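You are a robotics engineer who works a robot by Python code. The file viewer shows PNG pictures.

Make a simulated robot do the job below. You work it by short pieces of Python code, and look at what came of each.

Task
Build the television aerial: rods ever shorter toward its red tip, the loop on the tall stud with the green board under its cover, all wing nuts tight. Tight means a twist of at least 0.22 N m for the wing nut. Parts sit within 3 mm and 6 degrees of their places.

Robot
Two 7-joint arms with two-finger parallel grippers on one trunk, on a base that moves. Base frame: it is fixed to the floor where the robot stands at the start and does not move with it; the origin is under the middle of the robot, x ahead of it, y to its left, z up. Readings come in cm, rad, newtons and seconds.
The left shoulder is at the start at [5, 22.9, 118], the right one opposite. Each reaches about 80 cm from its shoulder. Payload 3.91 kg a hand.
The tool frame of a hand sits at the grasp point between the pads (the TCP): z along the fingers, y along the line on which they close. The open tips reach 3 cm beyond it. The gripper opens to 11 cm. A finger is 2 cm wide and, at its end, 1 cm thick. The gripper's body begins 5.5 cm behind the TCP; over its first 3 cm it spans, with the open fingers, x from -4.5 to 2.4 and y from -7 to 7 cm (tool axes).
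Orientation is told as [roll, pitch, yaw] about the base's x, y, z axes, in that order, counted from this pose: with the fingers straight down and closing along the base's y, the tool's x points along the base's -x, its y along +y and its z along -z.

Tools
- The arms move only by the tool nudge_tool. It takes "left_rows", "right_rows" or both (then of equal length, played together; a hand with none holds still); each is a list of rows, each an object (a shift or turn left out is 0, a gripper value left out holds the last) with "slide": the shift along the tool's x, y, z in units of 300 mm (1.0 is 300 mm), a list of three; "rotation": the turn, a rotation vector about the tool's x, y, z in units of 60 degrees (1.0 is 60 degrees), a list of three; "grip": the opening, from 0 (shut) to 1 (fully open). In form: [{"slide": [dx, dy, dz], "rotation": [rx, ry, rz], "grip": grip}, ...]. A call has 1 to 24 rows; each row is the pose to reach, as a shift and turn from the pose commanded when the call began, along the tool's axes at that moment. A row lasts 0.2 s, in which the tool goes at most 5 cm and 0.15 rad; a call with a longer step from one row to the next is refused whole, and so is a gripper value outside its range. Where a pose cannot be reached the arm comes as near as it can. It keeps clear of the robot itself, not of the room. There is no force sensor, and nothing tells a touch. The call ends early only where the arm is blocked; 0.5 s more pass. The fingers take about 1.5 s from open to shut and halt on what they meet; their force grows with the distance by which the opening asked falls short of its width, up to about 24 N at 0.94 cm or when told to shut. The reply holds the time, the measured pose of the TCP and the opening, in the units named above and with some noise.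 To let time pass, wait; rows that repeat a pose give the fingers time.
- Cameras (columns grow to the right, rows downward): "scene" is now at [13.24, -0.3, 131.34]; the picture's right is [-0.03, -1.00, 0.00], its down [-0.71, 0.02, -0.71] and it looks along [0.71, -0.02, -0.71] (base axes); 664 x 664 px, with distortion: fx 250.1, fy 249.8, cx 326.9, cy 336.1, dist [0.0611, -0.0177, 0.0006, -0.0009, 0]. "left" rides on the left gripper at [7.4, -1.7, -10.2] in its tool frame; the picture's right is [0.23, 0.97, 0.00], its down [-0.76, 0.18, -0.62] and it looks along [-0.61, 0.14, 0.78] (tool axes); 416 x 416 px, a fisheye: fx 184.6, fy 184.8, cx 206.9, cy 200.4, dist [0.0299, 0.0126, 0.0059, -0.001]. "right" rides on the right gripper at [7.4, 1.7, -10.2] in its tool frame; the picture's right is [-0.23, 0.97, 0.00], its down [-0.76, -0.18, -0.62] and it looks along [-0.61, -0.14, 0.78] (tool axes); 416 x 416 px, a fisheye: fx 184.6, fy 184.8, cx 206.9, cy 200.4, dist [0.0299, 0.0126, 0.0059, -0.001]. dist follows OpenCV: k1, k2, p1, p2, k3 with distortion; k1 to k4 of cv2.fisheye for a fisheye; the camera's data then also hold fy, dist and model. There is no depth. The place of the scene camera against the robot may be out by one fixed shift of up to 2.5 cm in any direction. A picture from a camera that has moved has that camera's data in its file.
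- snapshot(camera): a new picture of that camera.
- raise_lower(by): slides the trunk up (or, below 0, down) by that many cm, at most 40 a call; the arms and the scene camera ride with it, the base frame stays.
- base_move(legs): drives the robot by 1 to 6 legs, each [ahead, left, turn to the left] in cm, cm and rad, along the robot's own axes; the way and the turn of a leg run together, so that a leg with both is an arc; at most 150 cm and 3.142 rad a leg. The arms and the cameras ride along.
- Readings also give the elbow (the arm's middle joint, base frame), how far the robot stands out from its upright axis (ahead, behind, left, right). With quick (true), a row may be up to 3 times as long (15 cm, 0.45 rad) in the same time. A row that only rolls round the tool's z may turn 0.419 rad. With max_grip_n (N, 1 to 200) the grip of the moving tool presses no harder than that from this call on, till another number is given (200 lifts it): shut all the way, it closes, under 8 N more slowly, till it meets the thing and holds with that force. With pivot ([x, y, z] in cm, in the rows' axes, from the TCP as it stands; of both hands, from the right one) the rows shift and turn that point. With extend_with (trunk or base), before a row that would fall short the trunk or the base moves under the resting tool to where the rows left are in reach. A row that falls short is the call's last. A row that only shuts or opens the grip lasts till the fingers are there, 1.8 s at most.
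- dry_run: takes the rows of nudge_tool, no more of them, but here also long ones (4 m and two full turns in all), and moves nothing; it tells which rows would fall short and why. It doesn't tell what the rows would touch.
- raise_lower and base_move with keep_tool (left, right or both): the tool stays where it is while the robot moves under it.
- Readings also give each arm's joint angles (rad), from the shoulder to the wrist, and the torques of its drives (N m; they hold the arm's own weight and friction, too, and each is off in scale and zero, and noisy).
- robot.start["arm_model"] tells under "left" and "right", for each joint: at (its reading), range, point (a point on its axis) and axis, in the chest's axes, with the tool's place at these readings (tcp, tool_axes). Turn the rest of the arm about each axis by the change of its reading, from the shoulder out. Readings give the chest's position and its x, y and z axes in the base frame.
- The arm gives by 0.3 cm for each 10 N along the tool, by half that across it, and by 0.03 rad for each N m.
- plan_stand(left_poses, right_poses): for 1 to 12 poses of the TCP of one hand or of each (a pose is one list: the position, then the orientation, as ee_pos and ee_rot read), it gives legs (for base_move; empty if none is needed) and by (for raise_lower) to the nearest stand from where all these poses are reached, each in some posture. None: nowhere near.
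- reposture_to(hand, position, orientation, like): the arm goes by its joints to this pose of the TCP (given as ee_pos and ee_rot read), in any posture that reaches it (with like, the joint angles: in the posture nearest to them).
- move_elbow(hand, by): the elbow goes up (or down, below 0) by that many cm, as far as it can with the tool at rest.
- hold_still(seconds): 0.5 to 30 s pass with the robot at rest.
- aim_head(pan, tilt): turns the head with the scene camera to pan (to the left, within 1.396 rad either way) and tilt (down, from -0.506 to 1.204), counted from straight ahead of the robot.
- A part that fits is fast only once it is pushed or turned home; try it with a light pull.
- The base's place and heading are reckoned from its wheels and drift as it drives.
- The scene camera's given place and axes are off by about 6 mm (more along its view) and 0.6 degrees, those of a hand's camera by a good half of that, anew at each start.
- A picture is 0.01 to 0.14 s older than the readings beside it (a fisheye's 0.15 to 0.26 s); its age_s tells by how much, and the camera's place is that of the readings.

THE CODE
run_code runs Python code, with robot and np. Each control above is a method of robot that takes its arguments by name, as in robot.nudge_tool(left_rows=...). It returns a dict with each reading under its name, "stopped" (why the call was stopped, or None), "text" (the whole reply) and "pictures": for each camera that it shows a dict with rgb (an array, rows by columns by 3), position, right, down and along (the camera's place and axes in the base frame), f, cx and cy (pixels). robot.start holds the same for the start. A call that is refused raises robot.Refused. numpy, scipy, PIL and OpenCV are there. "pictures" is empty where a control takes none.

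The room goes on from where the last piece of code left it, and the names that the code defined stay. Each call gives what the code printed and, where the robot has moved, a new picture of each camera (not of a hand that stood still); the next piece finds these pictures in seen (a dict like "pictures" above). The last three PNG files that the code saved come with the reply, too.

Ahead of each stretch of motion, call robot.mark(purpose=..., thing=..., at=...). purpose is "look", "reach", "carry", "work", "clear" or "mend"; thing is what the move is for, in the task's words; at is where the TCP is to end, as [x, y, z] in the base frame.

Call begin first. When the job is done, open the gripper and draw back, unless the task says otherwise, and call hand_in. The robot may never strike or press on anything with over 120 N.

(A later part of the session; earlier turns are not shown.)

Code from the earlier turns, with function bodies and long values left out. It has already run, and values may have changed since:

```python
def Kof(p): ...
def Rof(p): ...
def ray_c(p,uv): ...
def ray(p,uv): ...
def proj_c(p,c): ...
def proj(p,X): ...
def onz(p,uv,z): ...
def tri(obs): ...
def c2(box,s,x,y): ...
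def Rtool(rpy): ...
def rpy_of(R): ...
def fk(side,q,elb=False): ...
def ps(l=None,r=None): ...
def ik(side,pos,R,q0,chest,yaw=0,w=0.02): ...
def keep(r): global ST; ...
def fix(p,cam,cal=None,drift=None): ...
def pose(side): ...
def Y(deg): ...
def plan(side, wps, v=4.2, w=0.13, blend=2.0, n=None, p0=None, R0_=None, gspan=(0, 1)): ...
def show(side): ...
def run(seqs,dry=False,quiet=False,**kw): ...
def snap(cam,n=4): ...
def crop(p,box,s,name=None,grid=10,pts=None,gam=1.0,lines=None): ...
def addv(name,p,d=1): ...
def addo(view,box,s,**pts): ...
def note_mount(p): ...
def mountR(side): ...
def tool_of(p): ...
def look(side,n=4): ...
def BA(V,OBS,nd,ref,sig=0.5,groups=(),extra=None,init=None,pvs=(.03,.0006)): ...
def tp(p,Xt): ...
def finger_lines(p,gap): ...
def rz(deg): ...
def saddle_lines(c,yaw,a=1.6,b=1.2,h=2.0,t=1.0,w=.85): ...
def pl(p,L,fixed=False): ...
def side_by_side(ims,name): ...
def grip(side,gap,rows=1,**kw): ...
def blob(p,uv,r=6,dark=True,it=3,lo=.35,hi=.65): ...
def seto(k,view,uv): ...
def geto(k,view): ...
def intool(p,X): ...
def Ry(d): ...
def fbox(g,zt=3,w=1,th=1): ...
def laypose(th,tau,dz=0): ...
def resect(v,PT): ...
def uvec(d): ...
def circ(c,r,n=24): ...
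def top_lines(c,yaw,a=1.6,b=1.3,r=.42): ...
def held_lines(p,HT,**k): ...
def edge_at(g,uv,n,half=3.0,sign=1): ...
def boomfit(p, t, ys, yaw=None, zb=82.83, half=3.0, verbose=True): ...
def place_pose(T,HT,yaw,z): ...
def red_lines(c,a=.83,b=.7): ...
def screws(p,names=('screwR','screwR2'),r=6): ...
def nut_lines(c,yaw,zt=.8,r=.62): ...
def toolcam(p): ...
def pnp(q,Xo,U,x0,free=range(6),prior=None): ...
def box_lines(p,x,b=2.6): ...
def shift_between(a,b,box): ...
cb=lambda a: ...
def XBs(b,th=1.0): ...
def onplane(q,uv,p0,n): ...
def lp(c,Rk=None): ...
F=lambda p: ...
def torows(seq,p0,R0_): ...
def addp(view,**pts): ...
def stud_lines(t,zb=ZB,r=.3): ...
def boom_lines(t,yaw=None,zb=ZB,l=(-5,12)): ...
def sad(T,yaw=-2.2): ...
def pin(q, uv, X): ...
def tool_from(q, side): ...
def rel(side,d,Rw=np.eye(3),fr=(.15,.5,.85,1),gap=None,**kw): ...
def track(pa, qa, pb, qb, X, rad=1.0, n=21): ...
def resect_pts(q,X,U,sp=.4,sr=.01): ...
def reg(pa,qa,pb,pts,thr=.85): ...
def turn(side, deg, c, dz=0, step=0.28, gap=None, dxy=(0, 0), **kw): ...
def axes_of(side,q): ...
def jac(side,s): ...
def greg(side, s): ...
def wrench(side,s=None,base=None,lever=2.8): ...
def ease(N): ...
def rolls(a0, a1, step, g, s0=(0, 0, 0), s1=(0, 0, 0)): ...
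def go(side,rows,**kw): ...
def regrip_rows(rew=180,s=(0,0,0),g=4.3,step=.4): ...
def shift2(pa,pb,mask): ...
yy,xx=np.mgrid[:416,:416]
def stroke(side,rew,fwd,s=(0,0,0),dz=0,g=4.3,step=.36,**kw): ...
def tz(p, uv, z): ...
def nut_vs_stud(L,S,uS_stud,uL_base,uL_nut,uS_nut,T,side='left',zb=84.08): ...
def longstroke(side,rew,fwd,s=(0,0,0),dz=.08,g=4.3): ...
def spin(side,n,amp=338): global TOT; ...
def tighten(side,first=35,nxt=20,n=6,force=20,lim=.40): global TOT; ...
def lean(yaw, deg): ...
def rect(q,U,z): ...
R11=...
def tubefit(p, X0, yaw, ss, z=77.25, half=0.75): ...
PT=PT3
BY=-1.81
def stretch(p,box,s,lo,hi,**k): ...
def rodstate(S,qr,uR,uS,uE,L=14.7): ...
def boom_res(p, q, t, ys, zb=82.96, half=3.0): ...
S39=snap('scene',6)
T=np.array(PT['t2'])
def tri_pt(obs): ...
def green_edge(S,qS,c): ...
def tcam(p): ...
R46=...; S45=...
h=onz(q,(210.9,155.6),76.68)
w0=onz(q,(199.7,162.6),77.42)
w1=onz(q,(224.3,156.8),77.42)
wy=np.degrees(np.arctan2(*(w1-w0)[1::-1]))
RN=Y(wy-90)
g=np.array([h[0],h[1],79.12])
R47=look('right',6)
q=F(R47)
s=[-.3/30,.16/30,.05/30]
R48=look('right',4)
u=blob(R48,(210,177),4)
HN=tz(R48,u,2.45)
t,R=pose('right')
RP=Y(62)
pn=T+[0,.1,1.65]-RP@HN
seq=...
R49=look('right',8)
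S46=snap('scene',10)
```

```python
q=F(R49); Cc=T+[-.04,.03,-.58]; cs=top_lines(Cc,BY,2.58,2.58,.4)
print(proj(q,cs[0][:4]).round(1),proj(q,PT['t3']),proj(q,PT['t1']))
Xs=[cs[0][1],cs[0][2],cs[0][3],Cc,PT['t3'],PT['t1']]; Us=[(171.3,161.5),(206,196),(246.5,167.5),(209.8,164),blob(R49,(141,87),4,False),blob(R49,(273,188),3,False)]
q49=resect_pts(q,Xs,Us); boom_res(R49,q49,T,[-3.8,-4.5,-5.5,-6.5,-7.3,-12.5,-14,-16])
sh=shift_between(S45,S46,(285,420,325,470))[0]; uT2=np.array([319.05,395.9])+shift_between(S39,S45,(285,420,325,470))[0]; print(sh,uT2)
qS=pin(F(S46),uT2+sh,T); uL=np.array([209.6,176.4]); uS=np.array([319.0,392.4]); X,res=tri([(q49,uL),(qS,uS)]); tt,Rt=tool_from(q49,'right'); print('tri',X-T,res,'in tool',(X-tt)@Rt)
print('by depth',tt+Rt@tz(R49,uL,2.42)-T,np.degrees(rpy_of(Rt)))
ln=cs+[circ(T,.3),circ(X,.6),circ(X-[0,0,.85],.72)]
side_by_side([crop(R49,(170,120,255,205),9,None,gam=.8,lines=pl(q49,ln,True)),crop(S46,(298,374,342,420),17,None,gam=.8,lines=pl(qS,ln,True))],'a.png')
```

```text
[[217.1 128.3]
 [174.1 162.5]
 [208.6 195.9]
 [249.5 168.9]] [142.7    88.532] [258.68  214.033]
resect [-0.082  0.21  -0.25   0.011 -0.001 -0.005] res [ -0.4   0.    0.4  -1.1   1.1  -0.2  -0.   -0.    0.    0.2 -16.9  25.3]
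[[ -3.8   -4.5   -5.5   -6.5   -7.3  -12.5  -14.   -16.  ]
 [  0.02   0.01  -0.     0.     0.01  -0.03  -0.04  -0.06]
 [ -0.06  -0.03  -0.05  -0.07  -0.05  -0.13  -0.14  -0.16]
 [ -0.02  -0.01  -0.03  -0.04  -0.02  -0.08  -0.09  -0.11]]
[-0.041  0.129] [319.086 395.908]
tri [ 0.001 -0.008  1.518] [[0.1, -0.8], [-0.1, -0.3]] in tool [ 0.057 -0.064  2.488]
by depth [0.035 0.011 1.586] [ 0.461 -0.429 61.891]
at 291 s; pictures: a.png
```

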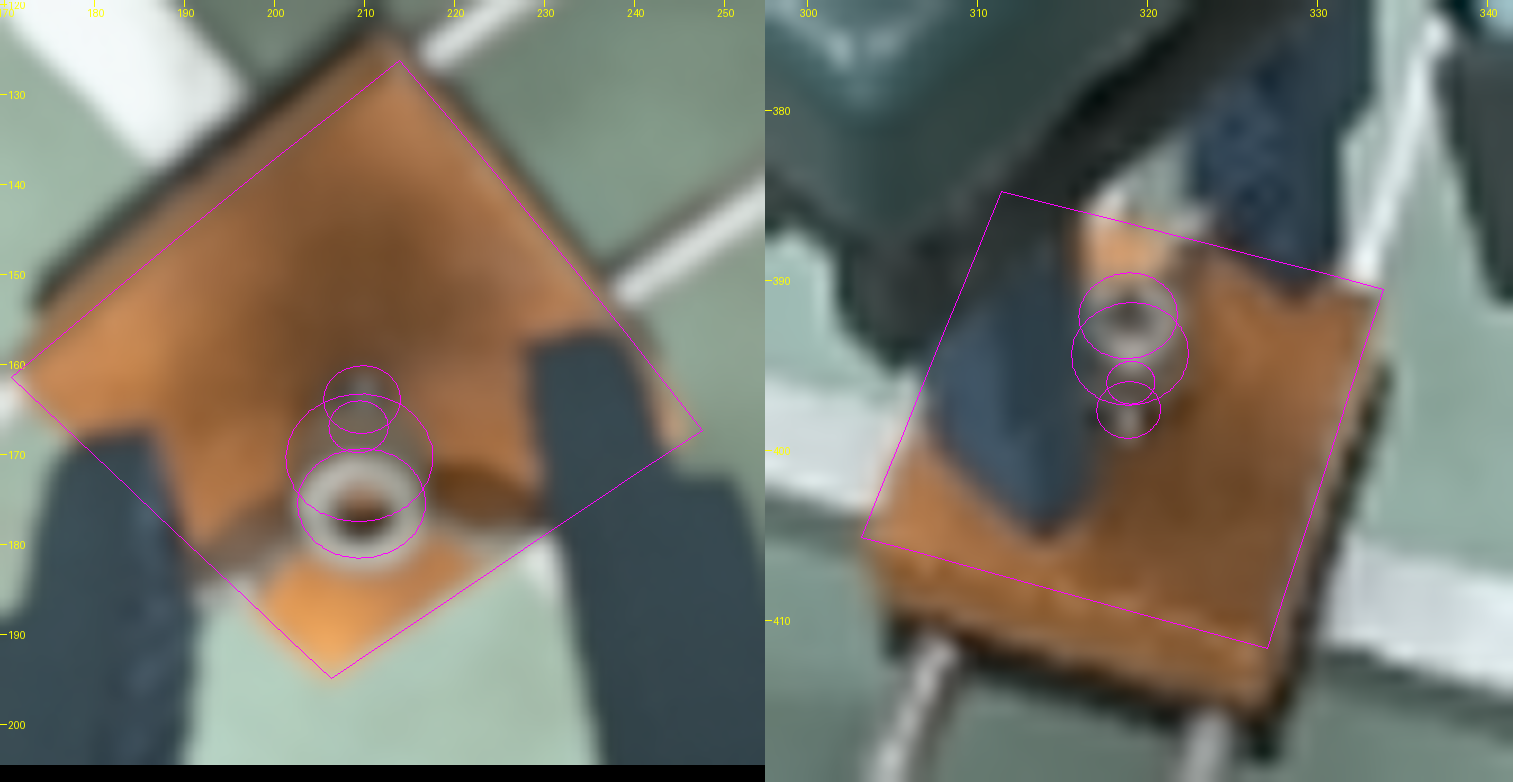

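```python
Xs[-1]=PT['screwL']; q49=resect_pts(q,Xs,Us); X,res=tri([(q49,uL),(qS,uS)]); tt,Rt=tool_from(q49,'right'); X2=tt+Rt@tz(R49,uL,2.42); print(X-T,res,X2-T)
off=(X+X2)/2-T; t,R=pose('right'); dd=np.r_[-off[:2],0]; D=off[2]-.55
r=run({'right':[(t+dd*a+[0,0,-D*f],R,0) for a,f in ((.7,.2),(1,.55),(1,.85),(1,1),(1,1),(1,1))]}); wrench('right')
R50=look('right',8); S47=snap('scene',10)
pts6=[(cs[0][0],1.0),(cs[0][1]+[-.3,0,0],.7),(PT['t3'],1.6),(T+[-12.5,.4,-2.7],2.2),(T+[12.5,-.4,-2.7],2.0),(PT['screwL'],.9)]
q50=reg(R49,q49,R50,pts6); tt,Rt=tool_from(q50,'right'); X2=tt+Rt@tz(R50,uL,2.42); print('by depth',X2-T,shift2(R49,R50,(np.hypot(xx-209.6,yy-176.4)<8)&(np.hypot(xx-209.6,yy-176.4)>3.5)))
qS=pin(F(S47),uT2+shift_between(S45,S47,(285,420,325,470))[0],T); ln=cs+[circ(X2,.6)]
side_by_side([crop(R50,(170,120,255,205),9,None,gam=.8,lines=pl(q50,ln,True)),crop(S47,(298,374,342,420),17,None,gam=.8,lines=pl(qS,ln,True))],'a.png')
```

```text
resect [-0.021  0.263 -0.218  0.007  0.003 -0.003] res [-0.6  0.   0.1 -0.8  0.9  0.  -0.2  0.1  0.1  0.1 -0.   0.1]
[-0.024 -0.016  1.557] [[0.1, -0.8], [-0.1, -0.3]] [0.026 0.028 1.573]
right [63.73, 14.76, 89.55] [ 0.11  0.11 61.94] gap 3.27 q [1.365, 0.276, -1.656, 1.607, -1.772, 1.44, -2.583] tq [14.67, -1.16, 6.06, 1.48, 0.21, -0.35, -0.06] elb [64.12, -14.8, 112.78]
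t 292.3 rows 6 chest [22.29, 3.5, 119.16]
right lateral F [ 1.1 -1.5] twist -0.01 tq [14.67 -1.16  6.06  1.48  0.21 -0.35 -0.06]
right tool from cam [63.857 14.872 89.486] [ 0.124  0.001 62.061]
resect [ 0.008  0.15  -0.197  0.004  0.007  0.001] res [-0.1  0.3  0.1 -0.1 -0.  -0.1  0.  -0.   0.   0.   0.   0. ]
by depth [0.073 0.075 0.583] (array([ 0.18, -0.48]), np.float64(0.927))
at 292 s; pictures: scene, right, a.png
```

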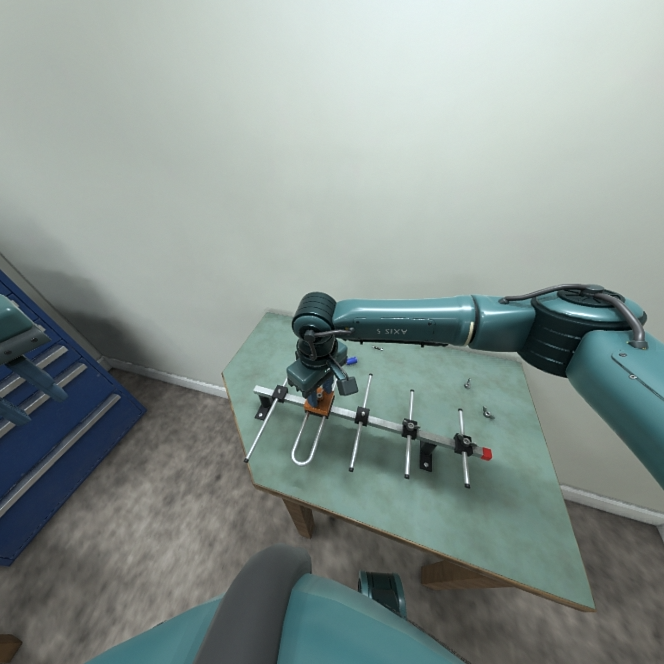

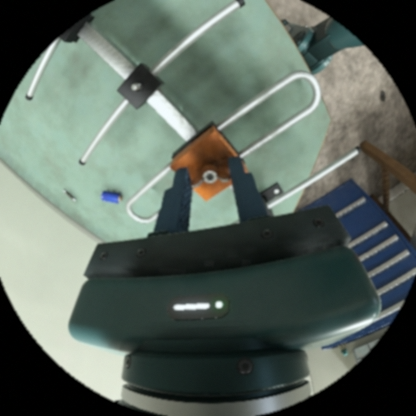

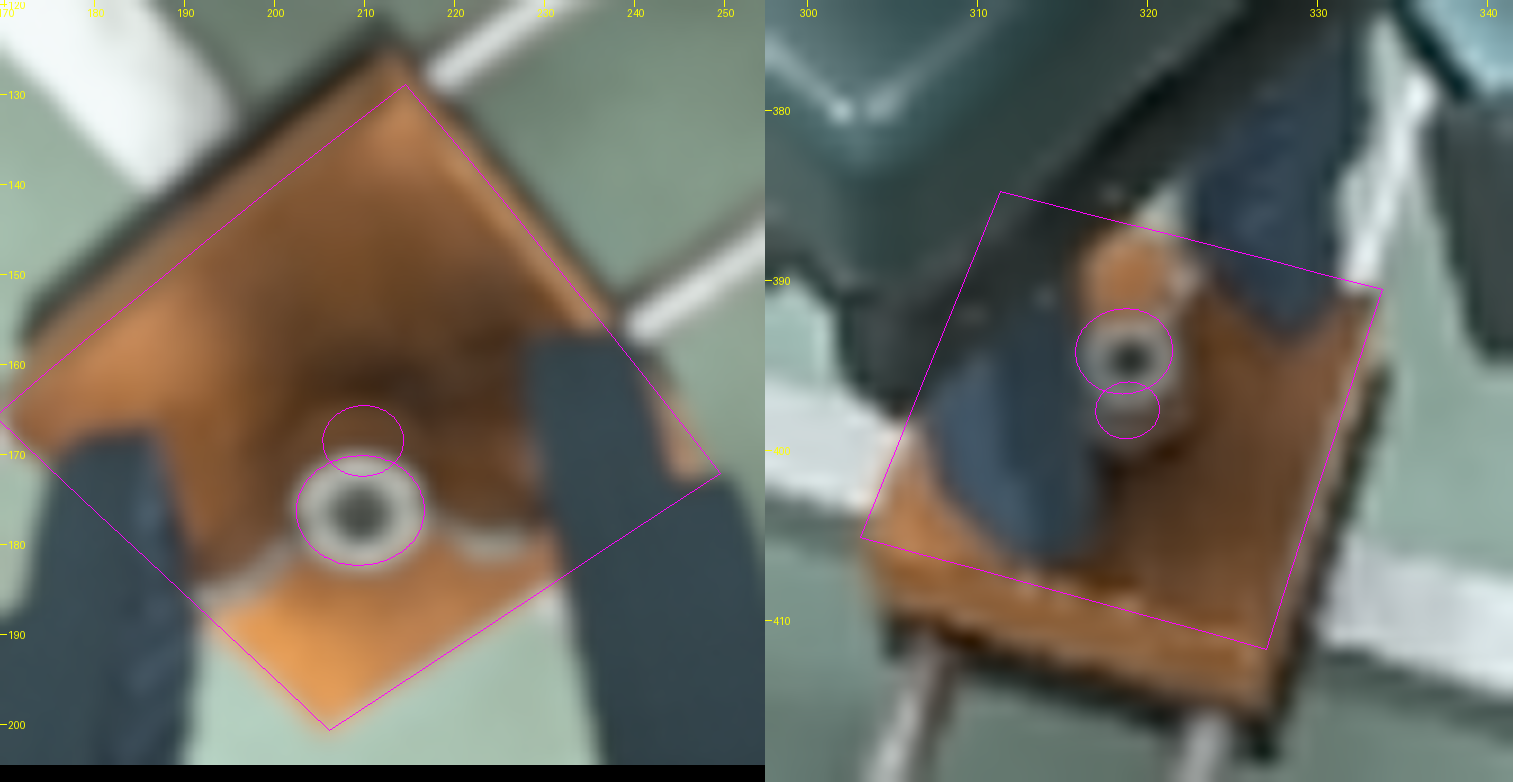

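```python
def firststroke(side,pre=.13,c=(0,0),dxy=(0,0)):
    A=np.degrees(2.94-ST[side+'_joint angles'][6]); rows=rolls(0,A,.32,0); c=np.array(c,float)
    for x in rows:
        a=x['rotation'][2]*60; f=a/A; ca,sa=np.cos(np.radians(a)),np.sin(np.radians(a)); s=c-np.array([ca*c[0]-sa*c[1],sa*c[0]+ca*c[1]])+np.array(dxy)*min(1,4*f)
        x['slide']=[s[0]/30,s[1]/30,(pre*min(1,f*14+.3)+.1*a/360)/30]
    go(side,rows,quick=True); wrench(side); return A
robot.mark(purpose='work',thing='wing nut on the tall stud',at=[T[0],T[1],89.1])
TOT=firststroke('right',c=(-.04,0)); print(TOT)
R51=look('right',6); print(tz(R51,blob(R51,(209.6,176.4),4),2.45))
crop(R51,(170,120,255,205),9,'a.png',gam=.8)
```

```text
right [63.88, 14.87, 89.46] [  0.11   0.23 105.08] gap 3.27 q [0.944, 0.199, -1.131, 1.602, -2.199, 1.836, 2.772] tq [12.53, -3.91, 4.37, 3.82, 0.44, -0.53, 0.0] elb [59.19, -14.07, 101.62]
t 296.5 fk [ 43.079  -0.901 -29.745] rows 19
right lateral F [ 1.8 -2.6] twist 0.05 tq [12.53 -3.91  4.37  3.82  0.44 -0.53  0.  ]
316.44459025075366
right tool from cam [63.889 14.679 89.435] [  0.034   0.185 105.151]
[-0.076 -0.124  2.45 ]
at 296 s; pictures: scene, right, a.png
```

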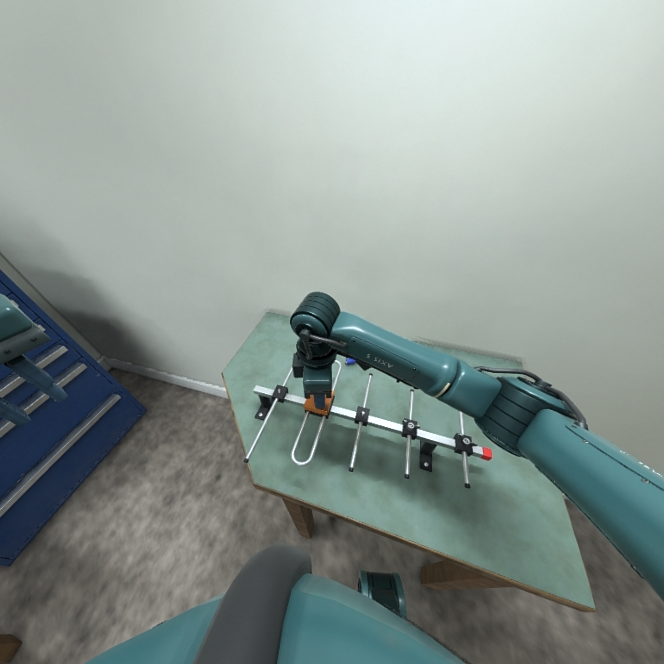

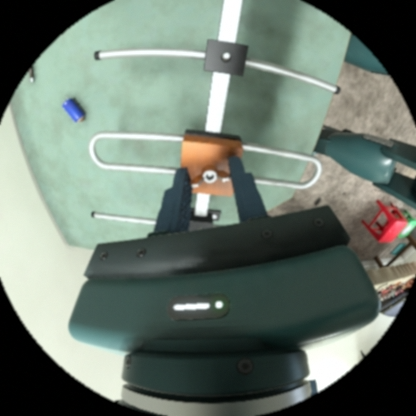

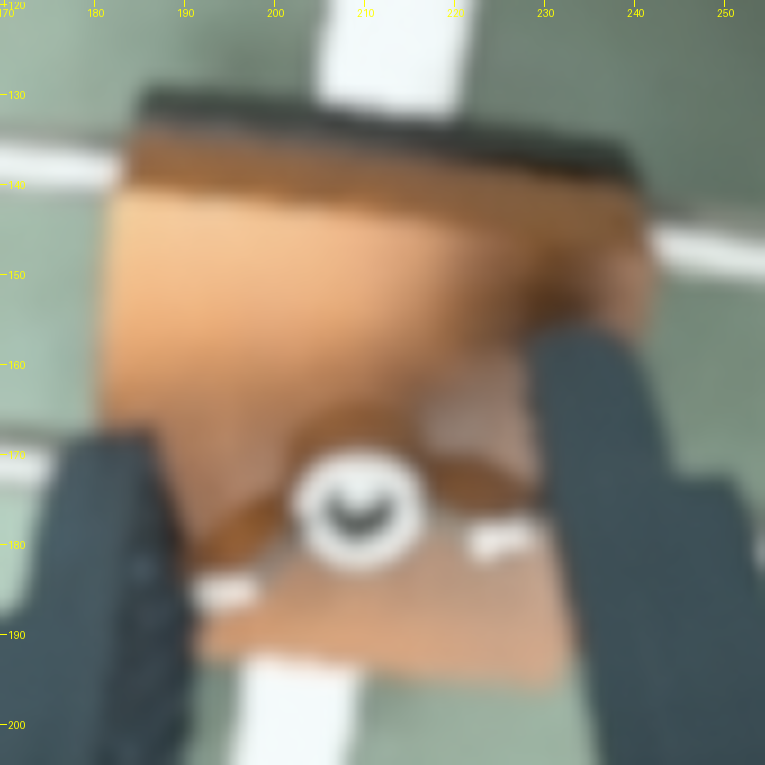

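```python
go('right',regrip_rows(295,(0,-.04,.12),4.3,.41),quick=True); wrench('right')
R52=look('right',4)
go('right',rolls(0,295,.38,0)); F_,tw=wrench('right'); TOT+=295-52
R53=look('right',4)
side_by_side([crop(R_,(170,120,255,205),9,None,gam=.8) for R_ in (R52,R53)],'a.png')
```

```text
right [63.8, 14.8, 89.34] [ 0.34  0.17 40.91] gap 1.31 q [1.368, 0.274, -1.663, 1.602, -1.766, 1.429, -2.217] tq [14.09, -0.49, 5.46, 0.77, -0.01, 0.06, -0.05] elb [63.82, -15.16, 112.52]
t 301.3 fk [ 42.996  -0.774 -29.839] rows 17
right lateral F [-0.1  0.3] twist 0.0 tq [14.09 -0.49  5.46  0.77 -0.01  0.06 -0.05]
right tool from cam [63.853 14.984 89.19 ] [ 0.267  0.251 40.92 ]
right [63.85, 14.79, 89.32] [  0.11  -0.34 105.54] gap 1.3 q [0.949, 0.206, -1.138, 1.604, -2.187, 1.822, 2.77] tq [12.76, -1.71, 4.3, 3.0, 0.05, 0.19, 0.0] elb [59.35, -14.36, 101.86]
t 304.9 fk [ 43.09   -0.891 -29.785] rows 16
right lateral F [0.3 0.8] twist 0.05 tq [12.76 -1.71  4.3   3.    0.05  0.19  0.  ]
right tool from cam [63.925 15.025 89.26 ] [  0.085  -0.407 105.729]
at 305 s; pictures: scene, right, a.png
```

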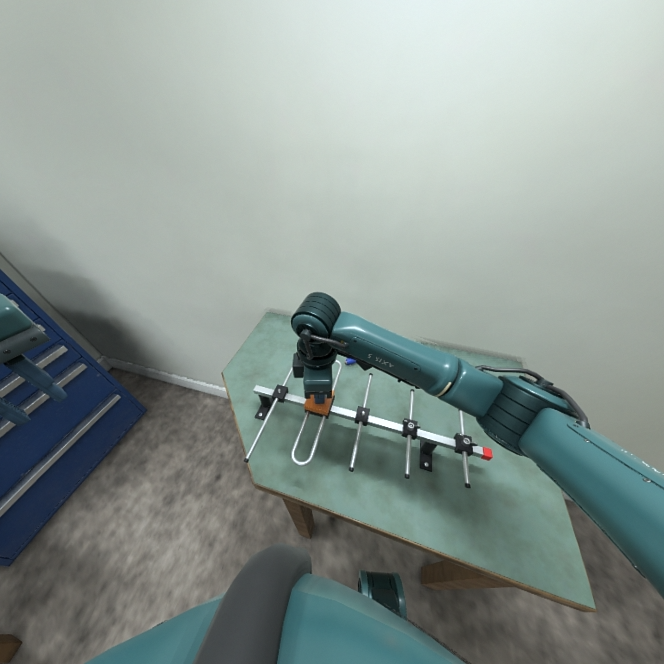

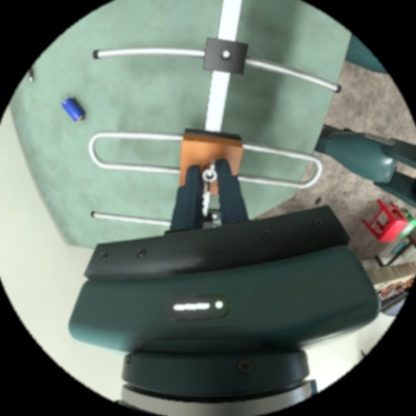

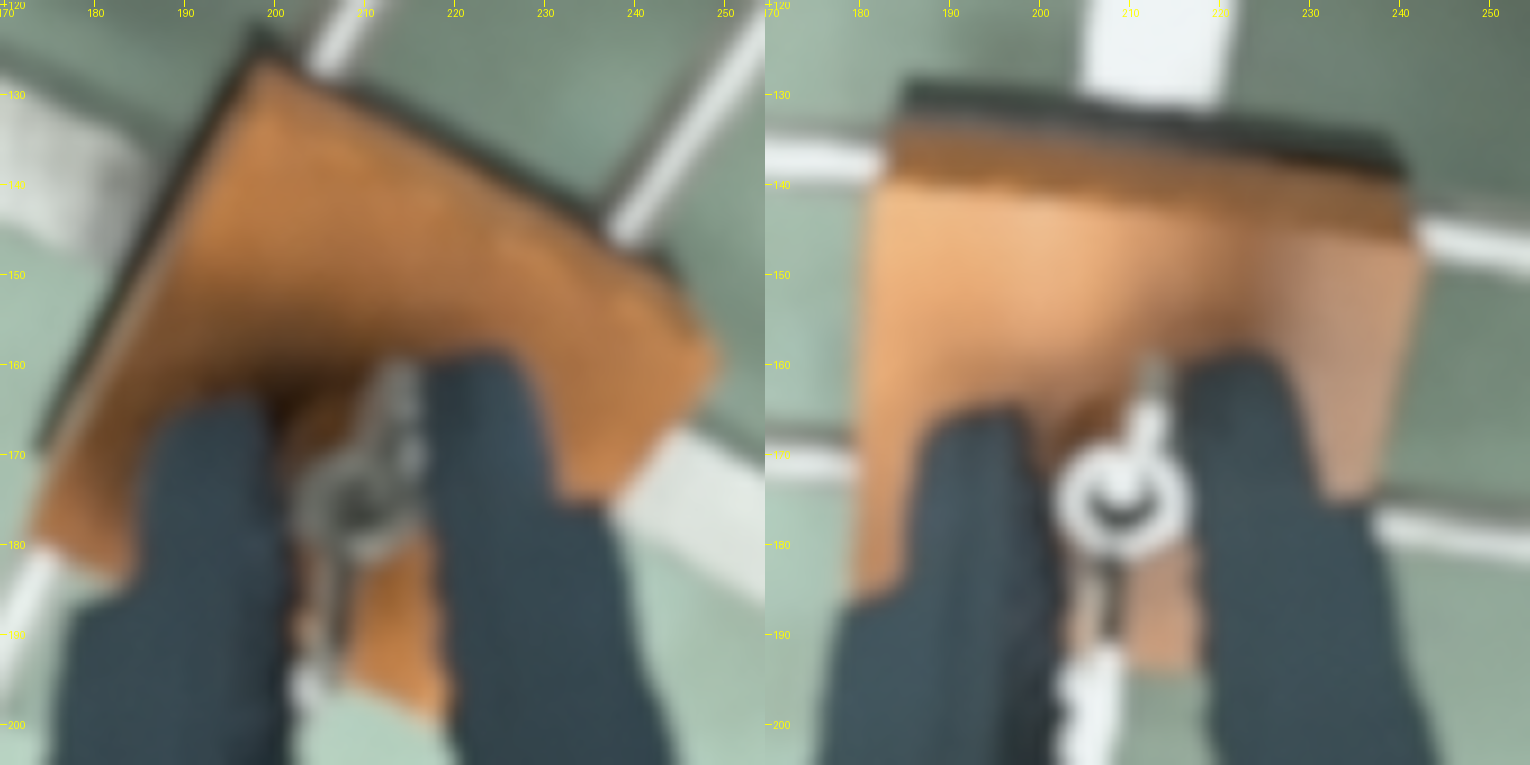

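```python
def finish(side,s0=(0,0,.15),last=165):
    # right hand: a clockwise load raises the wrist's torque
    for k in range(2):
        go(side,regrip_rows(338,s0 if k==0 else (0,0,0),4.3,.41),quick=(k==0)); go(side,rolls(0,338,.39,0)); F_,tw=wrench(side)
        if tw>.2 or ST[side+'_finger_gap']>1.5: print('early stop'); return
    go(side,regrip_rows(338,(0,0,0),4.3,.41)); rows=rolls(0,last-25,.36,0)[:-1]; a=rows[-1]['rotation'][2]*60
    rows+=[{'slide':[0,0,0],'rotation':[0,0,float(a+(last-a)*f)/60],'grip':0.} for f in (.35,.62,.84,1)]
    go(side,rows,max_grip_n=20); return wrench(side)
finish('right')
R54=look('right',4); crop(R54,(170,120,255,205),9,'a.png',gam=.8)
```

```text
right [63.83, 14.92, 89.02] [ 0.17  0.11 83.82] gap 1.37 q [1.403, 0.267, -1.71, 1.599, -1.738, 1.395, -2.957] tq [14.24, -0.45, 5.64, 0.83, 0.15, 0.0, -0.09] elb [64.44, -14.45, 113.91]
t 310.4 fk [ 43.043  -0.784 -29.955] rows 19
right [63.87, 14.87, 89.07] [  0.34   0.   105.42] gap 1.33 q [0.948, 0.202, -1.141, 1.595, -2.189, 1.819, 2.768] tq [13.77, -1.78, 4.59, 2.44, -0.46, -0.39, -0.02] elb [59.36, -14.24, 102.23]
t 314.4 fk [ 43.129  -0.807 -30.005] rows 17
right lateral F [-2.4 -1.6] twist 0.03 tq [13.77 -1.78  4.59  2.44 -0.46 -0.39 -0.02]
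right [63.95, 15.02, 89.2] [ 0.29  0.17 84.  ] gap 1.32 q [1.403, 0.265, -1.71, 1.593, -1.735, 1.395, -2.964] tq [14.64, 0.48, 5.4, 1.18, 0.04, -0.03, 0.01] elb [64.03, -14.63, 113.86]
t 320.5 fk [ 43.13   -0.764 -29.975] rows 19
right [63.76, 14.86, 89.12] [ -0.06  -0.17 105.25] gap 1.31 q [0.955, 0.209, -1.155, 1.6, -2.182, 1.806, 2.78] tq [12.74, -0.54, 4.36, 2.7, -0.2, 0.82, 0.01] elb [59.17, -14.41, 102.19]
t 324.3 fk [ 43.099  -0.822 -30.095] rows 17
right lateral F [-0.6  3.8] twist 0.06 tq [12.74 -0.54  4.36  2.7  -0.2   0.82  0.01]
right [63.9, 14.88, 88.97] [ 0.17  0.11 83.65] gap 1.33 q [1.403, 0.267, -1.717, 1.597, -1.735, 1.388, -2.957] tq [14.6, -0.41, 5.77, 1.98, 0.56, 0.11, 0.01] elb [64.15, -14.58, 113.77]
t 330.2 fk [ 42.998  -0.826 -30.182] rows 19
right [63.89, 14.92, 88.93] [  0.     0.34 -80.62] gap 1.34 q [1.243, 0.278, -1.518, 1.602, -1.888, 1.536, -0.124] tq [15.29, 0.92, 6.33, 1.46, -0.23, 0.35, 0.3] elb [63.01, -15.3, 109.59]
t 333.0 fk [ 43.108  -0.827 -30.148] rows 12
right lateral F [-1.1  1.6] twist 0.35 tq [15.29  0.92  6.33  1.46 -0.23  0.35  0.3 ]
right tool from cam [63.886 15.044 88.961] [  0.048   0.368 -80.551]
at 333 s; pictures: scene, right, a.png
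```

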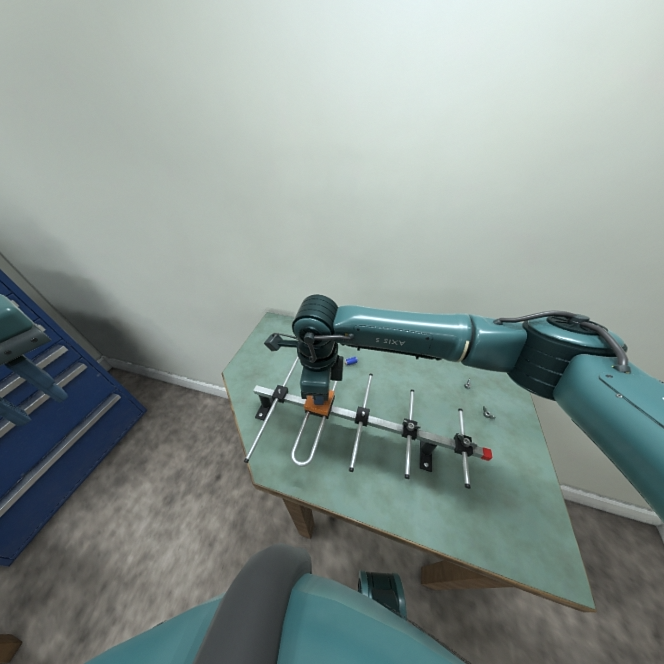

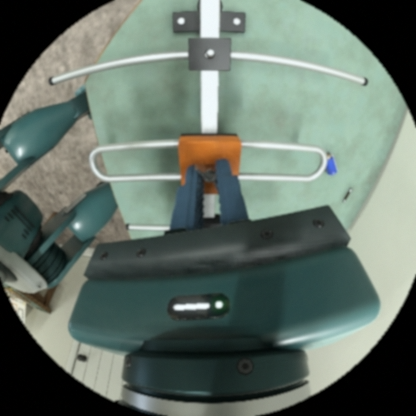

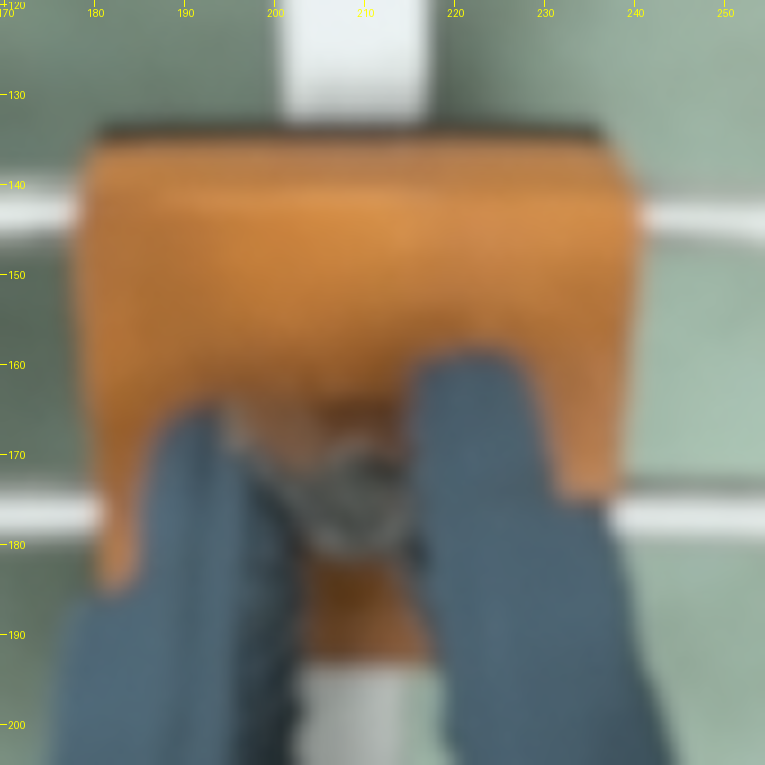

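```python
go('right',rolls(0,14,.14,0)); wrench('right')
R55=look('right',4); crop(R55,(170,120,255,205),9,'a.png',gam=.8)
q=F(R11); w0=onz(q,(257.8,150.7),77.42); w1=onz(q,(275.8,166.3),77.42); print('n5',onz(q,(265.5,155),76.68),(w0+w1)/2,np.degrees(np.arctan2(*(w1-w0)[1::-1])))
```

```text
right [63.9, 14.92, 88.94] [ -0.11   0.06 -94.71] gap 1.33 q [1.227, 0.276, -1.497, 1.602, -1.901, 1.553, 0.115] tq [18.93, -0.63, 8.66, 2.38, 0.0, 0.32, 0.36] elb [63.19, -15.27, 109.34]
t 334.6 fk [ 43.061  -0.789 -30.104] rows 4
right lateral F [-0.   1.5] twist 0.41 tq [18.93 -0.63  8.66  2.38  0.    0.32  0.36]
right tool from cam [63.821 14.952 88.849] [ -0.145   0.198 -94.669]
n5 [ 75.373 -23.111  76.68 ] [ 75.43 -23.15  77.42] 35.94717070275648
at 335 s; pictures: scene, right, a.png
```

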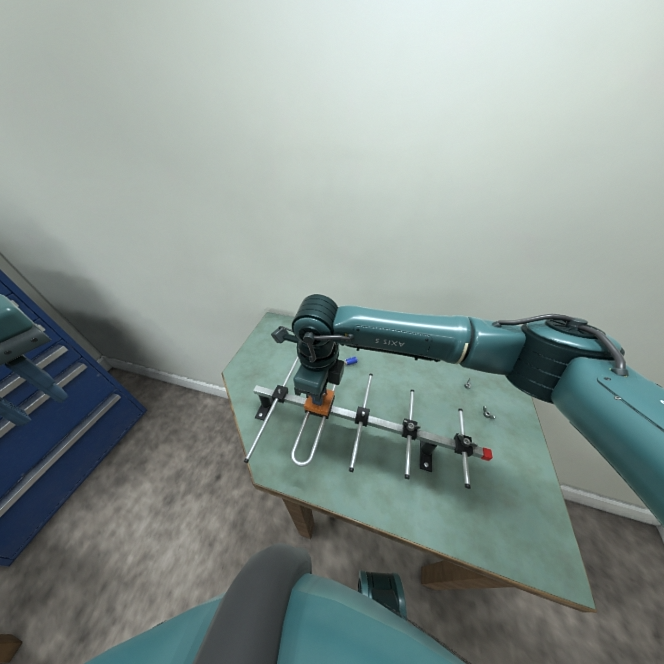

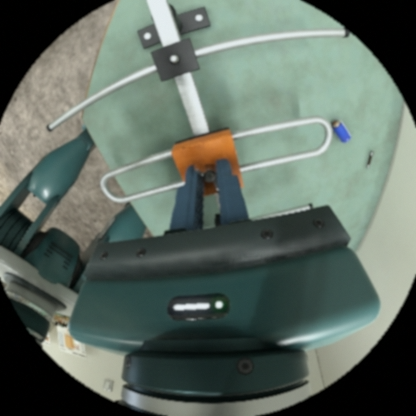

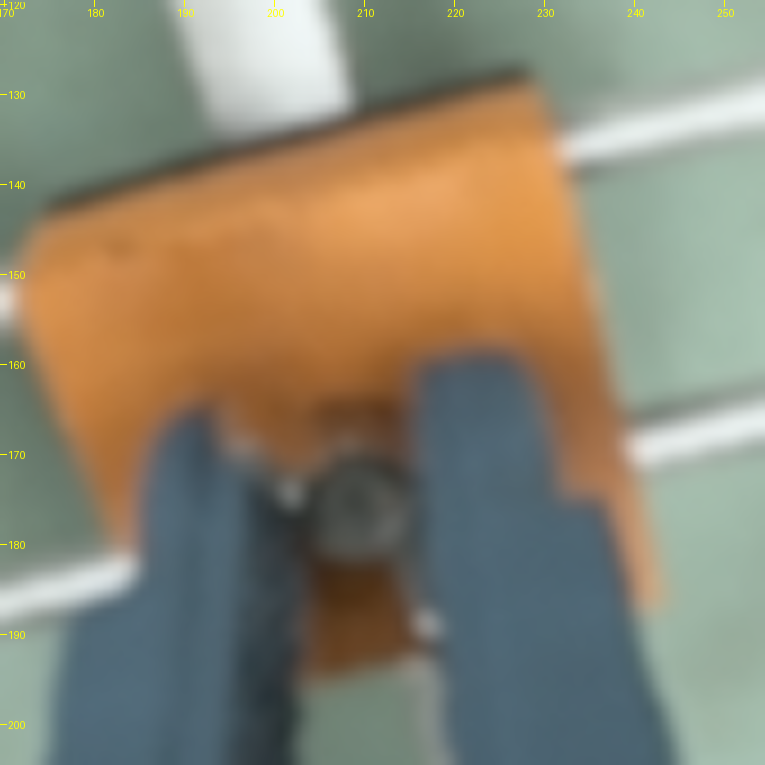

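```python
go('right',rolls(0,10,.12,0,(0,0,0),(0,0,.15))); wrench('right')
R56=look('right',4); crop(R56,(170,120,255,205),9,'a.png',gam=.8)
```

```text
right [63.89, 14.91, 88.94] [   0.      0.34 -104.16] gap 1.34 q [1.215, 0.274, -1.484, 1.602, -1.916, 1.564, 0.279] tq [14.97, -0.54, 7.27, 2.4, 0.26, -0.22, 0.6] elb [62.73, -14.93, 108.64]
t 335.5 fk [ 43.081  -0.781 -30.152] rows 3
right lateral F [ 1.2 -1. ] twist 0.65 tq [14.97 -0.54  7.27  2.4   0.26 -0.22  0.6 ]
right tool from cam [63.872 14.973 88.969] [  -0.041    0.252 -104.191]
at 335 s; pictures: scene, right, a.png
```

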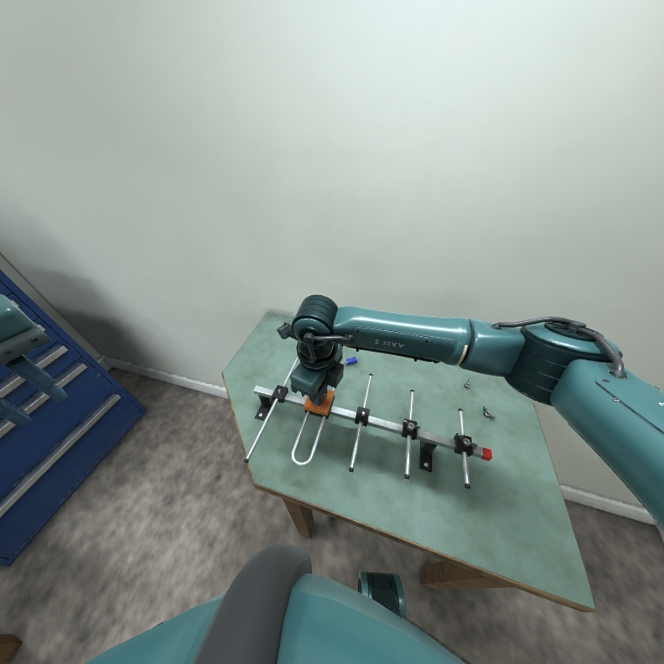

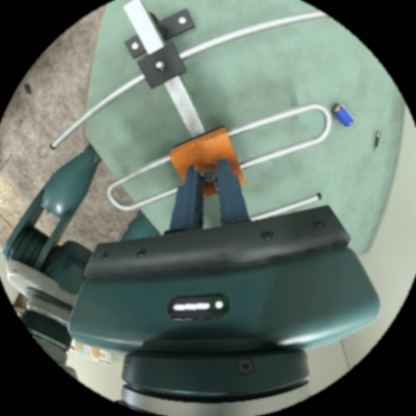

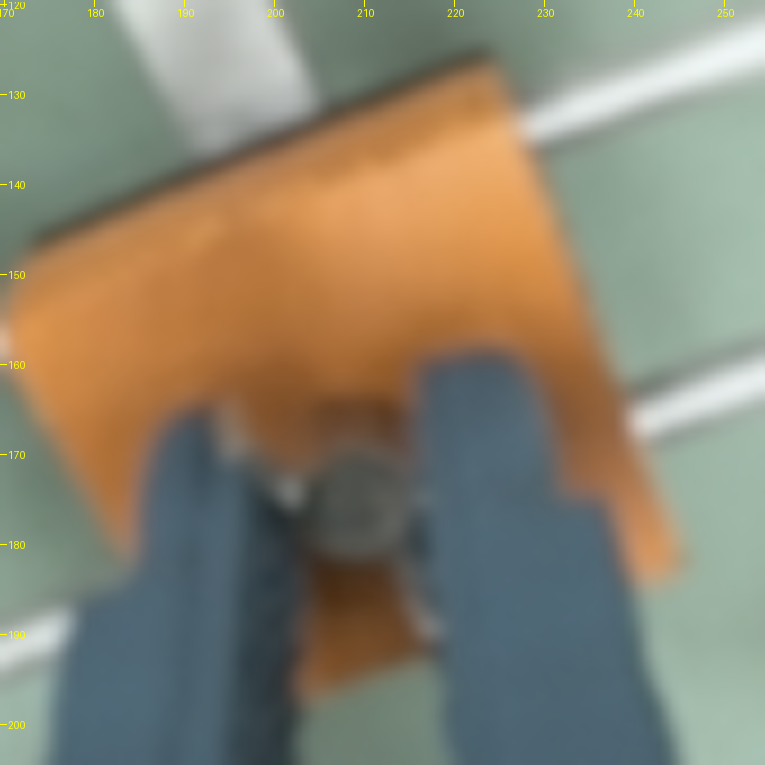

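```python
def reach_nut(N0,yaw,name):
    t,R=pose('right'); RN=Y(yaw); robot.mark(purpose='reach',thing=name,at=list(map(float,N0)))
    top=max(t[2]+3.6,91.3); y0=np.degrees(rpy_of(R))[2]; mid=(t+N0)/2; mid[2]=top-.6
    seq=plan('right',[(np.r_[t[:2],top],R,3.0),(mid,Y((y0+yaw)/2),4.2),(N0+[-.8,1,7.5],RN,4.6),(N0+[0,0,3.3],RN,4.6)],v=4.2,w=.14,blend=1.4)
    r=run({'right':seq},dry=True); assert 'every row' in r['text']
    run({'right':seq+[seq[-1]]*2})
robot.mark(purpose='clear',thing='wing nut on the tall stud',at=[63.9,14.9,92.5])
grip('right',2.6,max_grip_n=200)
reach_nut(np.array([82.87,-19.35,79.12]),-100.4,'wing nut for the longest rod')
R57=look('right',8); S48=snap('scene',10)
side_by_side([crop(R57,(175,125,245,195),11,None,gam=1.,lines=pl(R57,[circ([82.87,-19.35,76.68],.6)])),crop(S48,(258,372,342,426),12,None,gam=.8)],'a.png')
```

```text
right [63.81, 14.9, 88.8] [  -0.34   -0.06 -105.25] gap 2.56 q [1.211, 0.272, -1.482, 1.597, -1.909, 1.566, 0.293] tq [14.21, -1.22, 5.2, 1.77, -0.06, -0.07, -0.03] elb [62.72, -15.38, 108.67]
14 every row is in reach
right [82.77, -19.27, 82.38] [   0.17    0.   -100.67] gap 4.56 q [1.1, 0.906, -1.391, 1.222, -1.78, 1.288, -0.778] tq [13.36, 3.17, 5.12, 0.76, 0.04, 0.01, -0.11] elb [58.28, -33.96, 110.22]
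t 340.0 rows 16 chest [22.38, 3.4, 119.21]
right tool from cam [ 82.935 -19.321  82.355] [   0.218    0.147 -100.565]
at 340 s; pictures: scene, right, a.png
```

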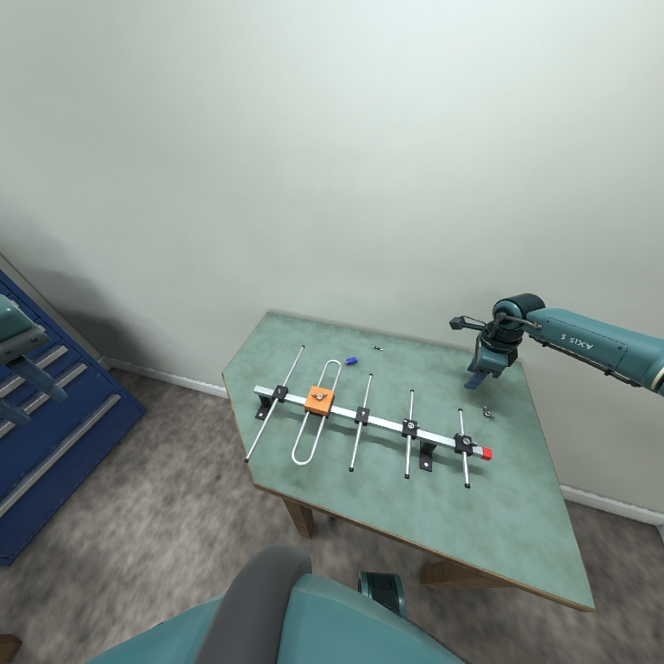

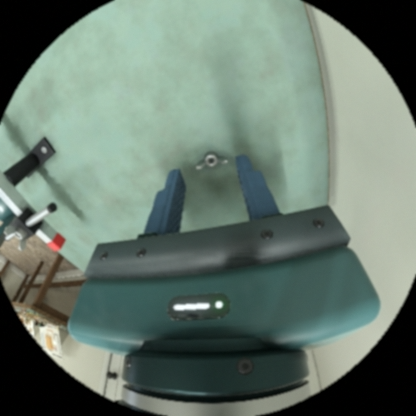

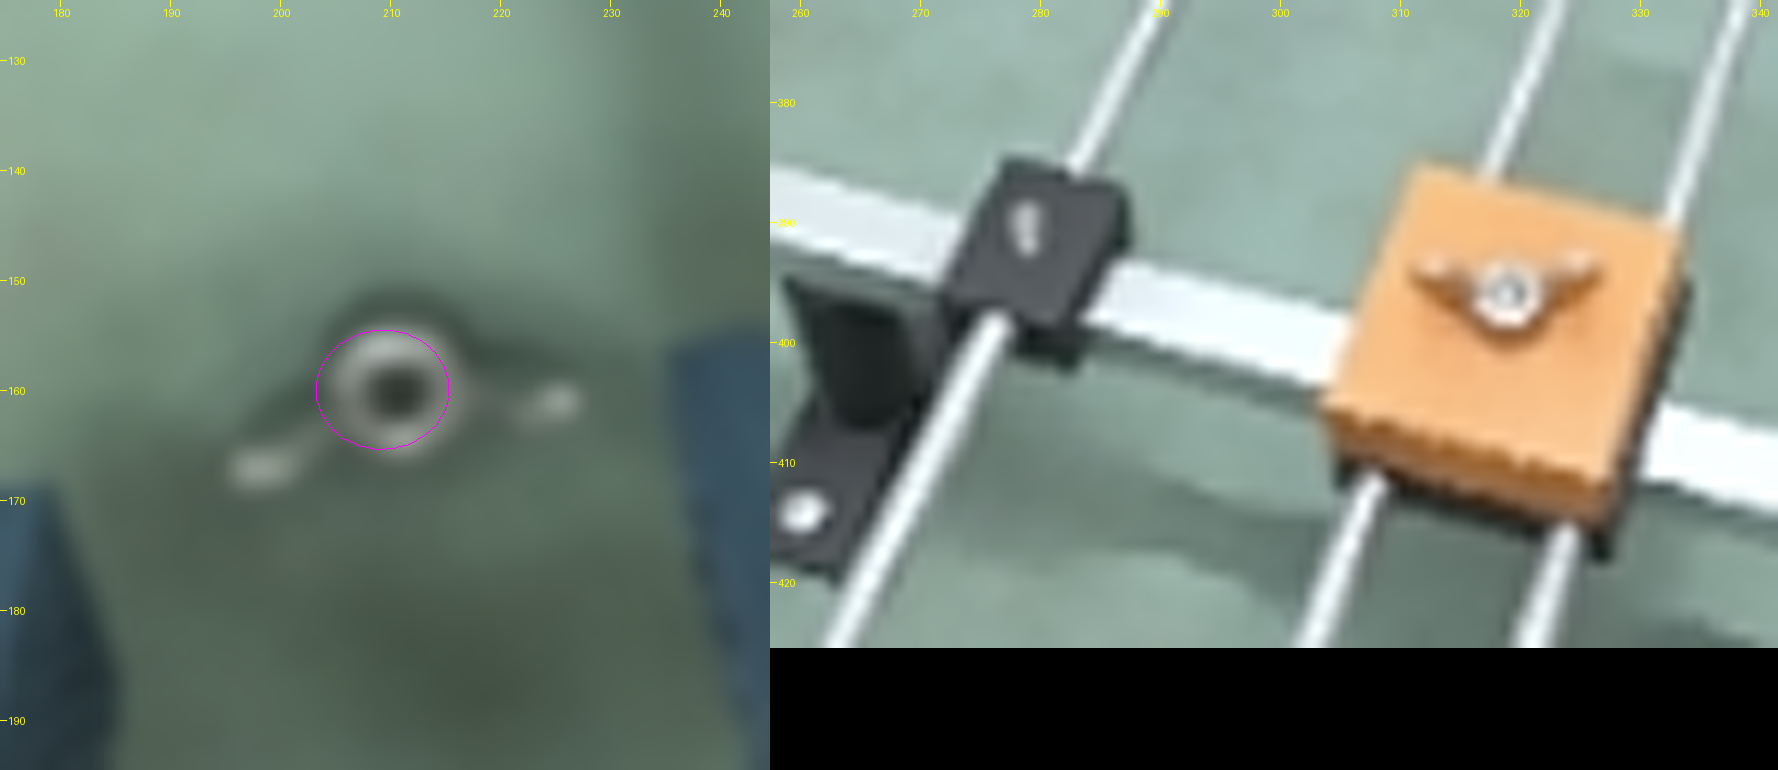

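```python
def take_nut(Rp,uh,ua,ub):
    q=F(Rp); h=onz(q,uh,76.68); w0=onz(q,ua,77.42); w1=onz(q,ub,77.42); wy=np.degrees(np.arctan2(*(w1-w0)[1::-1])); print(h,(w0+w1)/2,wy)
    RN=Y(wy-90); g=np.array([h[0],h[1],79.1])-RN@[.05,-.07,0]
    seq=plan('right',[(g+[0,0,1.7],RN,4.5),(g,RN,4.3)],v=1.7,blend=.5)
    run({'right':seq+[seq[-1]]}); wrench('right')
    p=look('right',4); q=F(p); u=blob(p,proj(q,h),4); e=intool(p,onz(q,u,76.68))-[.05,-.07,2.45]; print(u,e); assert np.abs(e).max()<.6
    s=(e/30).tolist(); rows=[{'slide':s,'rotation':[0,0,0],'grip':4.3/11},{'slide':s,'rotation':[0,0,0],'grip':0.}] if np.abs(e).max()>.15 else [{'grip':0.}]
    go('right',rows,max_grip_n=16)
    p=look('right',4); u=blob(p,(210,177),4); HN=tz(p,u,2.45); print(u,HN); return p,HN,RN
R58,HN,RN=take_nut(R57,(210.5,160.1),(198.3,167.1),(224.3,161.2))
crop(R58,(175,145,245,205),11,'a.png',gam=.8)
```

```text
[ 82.972 -19.401  76.68 ] [ 82.992 -19.484  77.42 ] -9.684647638826675
right [83.0, -19.56, 79.2] [ -0.17  -0.29 -99.41] gap 4.37 q [1.054, 0.857, -1.401, 1.126, -1.78, 1.23, -0.841] tq [13.18, 3.71, 4.42, 1.24, -0.04, -0.08, -0.05] elb [58.16, -32.99, 108.61]
t 341.1 rows 5 chest [22.37, 3.39, 119.21]
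right lateral F [-0.4 -0. ] twist 0.0 tq [13.18  3.71  4.42  1.24 -0.04 -0.08 -0.05]
right tool from cam [ 83.028 -19.439  79.09 ] [ -0.225  -0.182 -99.334]
[209.705 174.234] [ 0.183  0.045 -0.04 ]
right [82.99, -19.37, 79.26] [ -0.17  -0.17 -99.75] gap 3.31 q [1.058, 0.853, -1.4, 1.126, -1.782, 1.234, -0.833] tq [13.36, 4.06, 4.73, 0.69, 0.06, -0.15, -0.06] elb [58.45, -32.84, 108.61]
t 342.1 fk [ 51.738 -39.057 -39.841] rows 2
right tool from cam [ 83.06  -19.387  79.131] [ -0.225  -0.262 -99.625]
[209.096 176.985] [-0.04  -0.141  2.45 ]
at 342 s; pictures: scene, right, a.png
```

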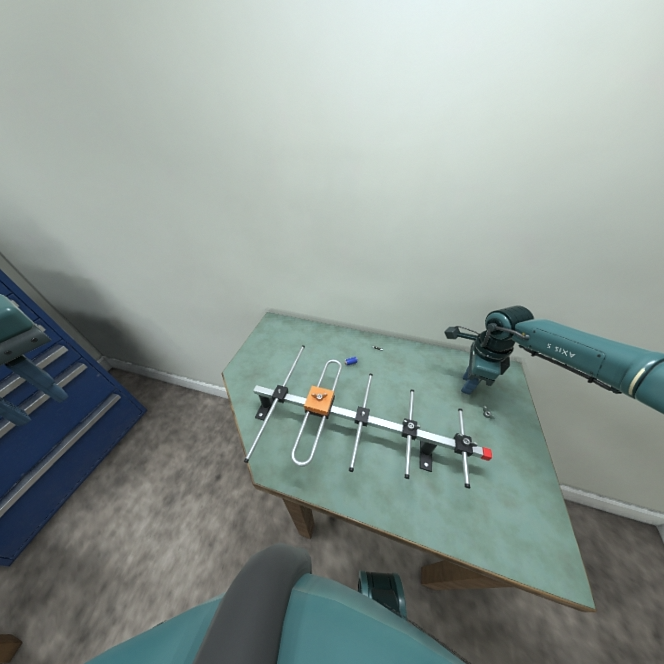

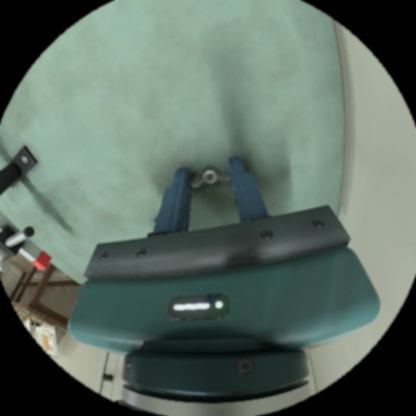

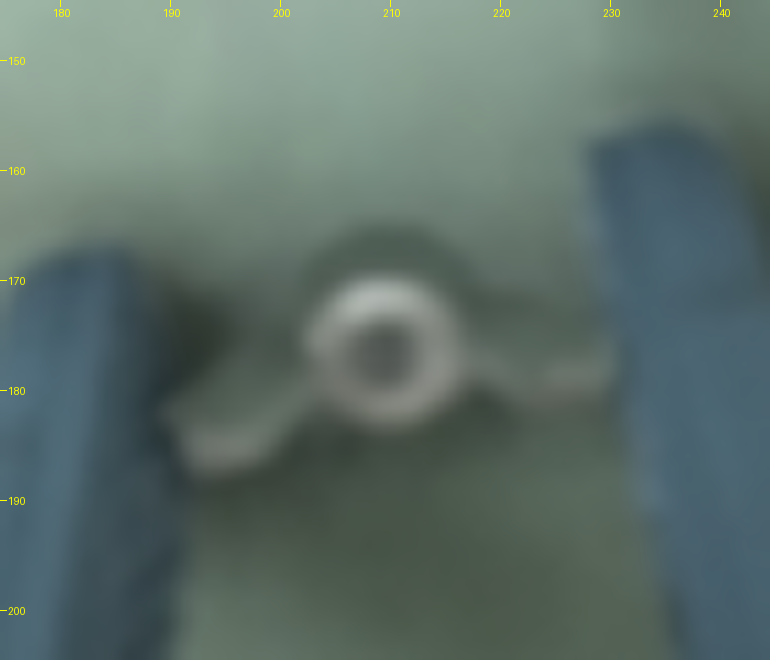

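```python
def carry_nut(T,yaw,RN,HN,name):
    t,R=pose('right'); RP=Y(yaw); pn=T+[0,.1,1.6]-RP@HN; y0=np.degrees(rpy_of(RN))[2]
    robot.mark(purpose='carry',thing=name,at=[T[0],T[1],T[2]+3.05])
    P=lambda f,z:np.r_[(t+(pn-t)*f)[:2],z]
    seq=plan('right',[(t+[-.3,.3,5],RN,0),(P(.2,90.5),Y(y0+.2*(yaw-y0)),0),(P(.6,92),Y(y0+.6*(yaw-y0)),0),(P(.96,91.3),Y(yaw-5),0),(pn,RP,0)],v=4.0,w=.23,blend=1.0)
    print(np.array([np.r_[s[0],np.degrees(rpy_of(s[1]))[2]] for s in seq]).round(1))
    assert 'every row' in robot.dry_run(right_rows=torows(seq,*pose('right')))['text']
    run({'right':seq+[seq[-1]]*2},quick=True)
T=np.array(PT['t1']); HN=tz(R58,(209.5,176.5),2.45)
carry_nut(T,71,RN,HN,'wing nut for the longest rod')
R59=look('right',8); S49=snap('scene',10)
side_by_side([crop(R59,(175,125,250,200),10,None,gam=.6),crop(S49,(258,368,302,412),17,None,gam=.7)],'a.png'); crop(S48,(268,378,290,400),30,'b.png',gam=.8)
```

```text
[[ 83.  -19.3  80.1 -99.6]
 [ 82.8 -19.1  83.  -99.7]
 [ 81.8 -16.9  85.8 -90.8]
 [ 80.6 -13.9  88.  -78.8]
 [ 79.3 -10.9  90.2 -66.7]
 [ 77.9  -7.6  90.8 -53.7]
 [ 76.4  -4.2  91.  -40.7]
 [ 75.   -0.9  91.3 -27.7]
 [ 73.5   2.5  91.6 -14.6]
 [ 72.1   5.8  91.9  -1.6]
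 [ 70.6   9.1  91.9  11.4]
 [ 69.2  12.4  91.8  24.4]
 [ 67.8  15.7  91.6  37.5]
 [ 66.4  18.9  91.5  50.5]
 [ 65.   22.1  91.2  63.5]
 [ 64.1  24.   89.5  69.5]
 [ 63.9  24.5  88.7  71. ]]
right [63.82, 24.4, 89.23] [ 0.06 -0.29 71.16] gap 3.31 q [1.335, -0.045, -1.613, 1.203, -1.782, 1.454, -2.829] tq [15.54, -0.74, 4.86, 1.62, -0.04, 0.02, -0.08] elb [61.23, -5.39, 111.99]
t 346.0 rows 19 chest [22.37, 3.4, 119.23]
right tool from cam [63.908 24.562 89.058] [-0.049 -0.202 71.061]
at 346 s; pictures: scene, right, a.png, b.png
```

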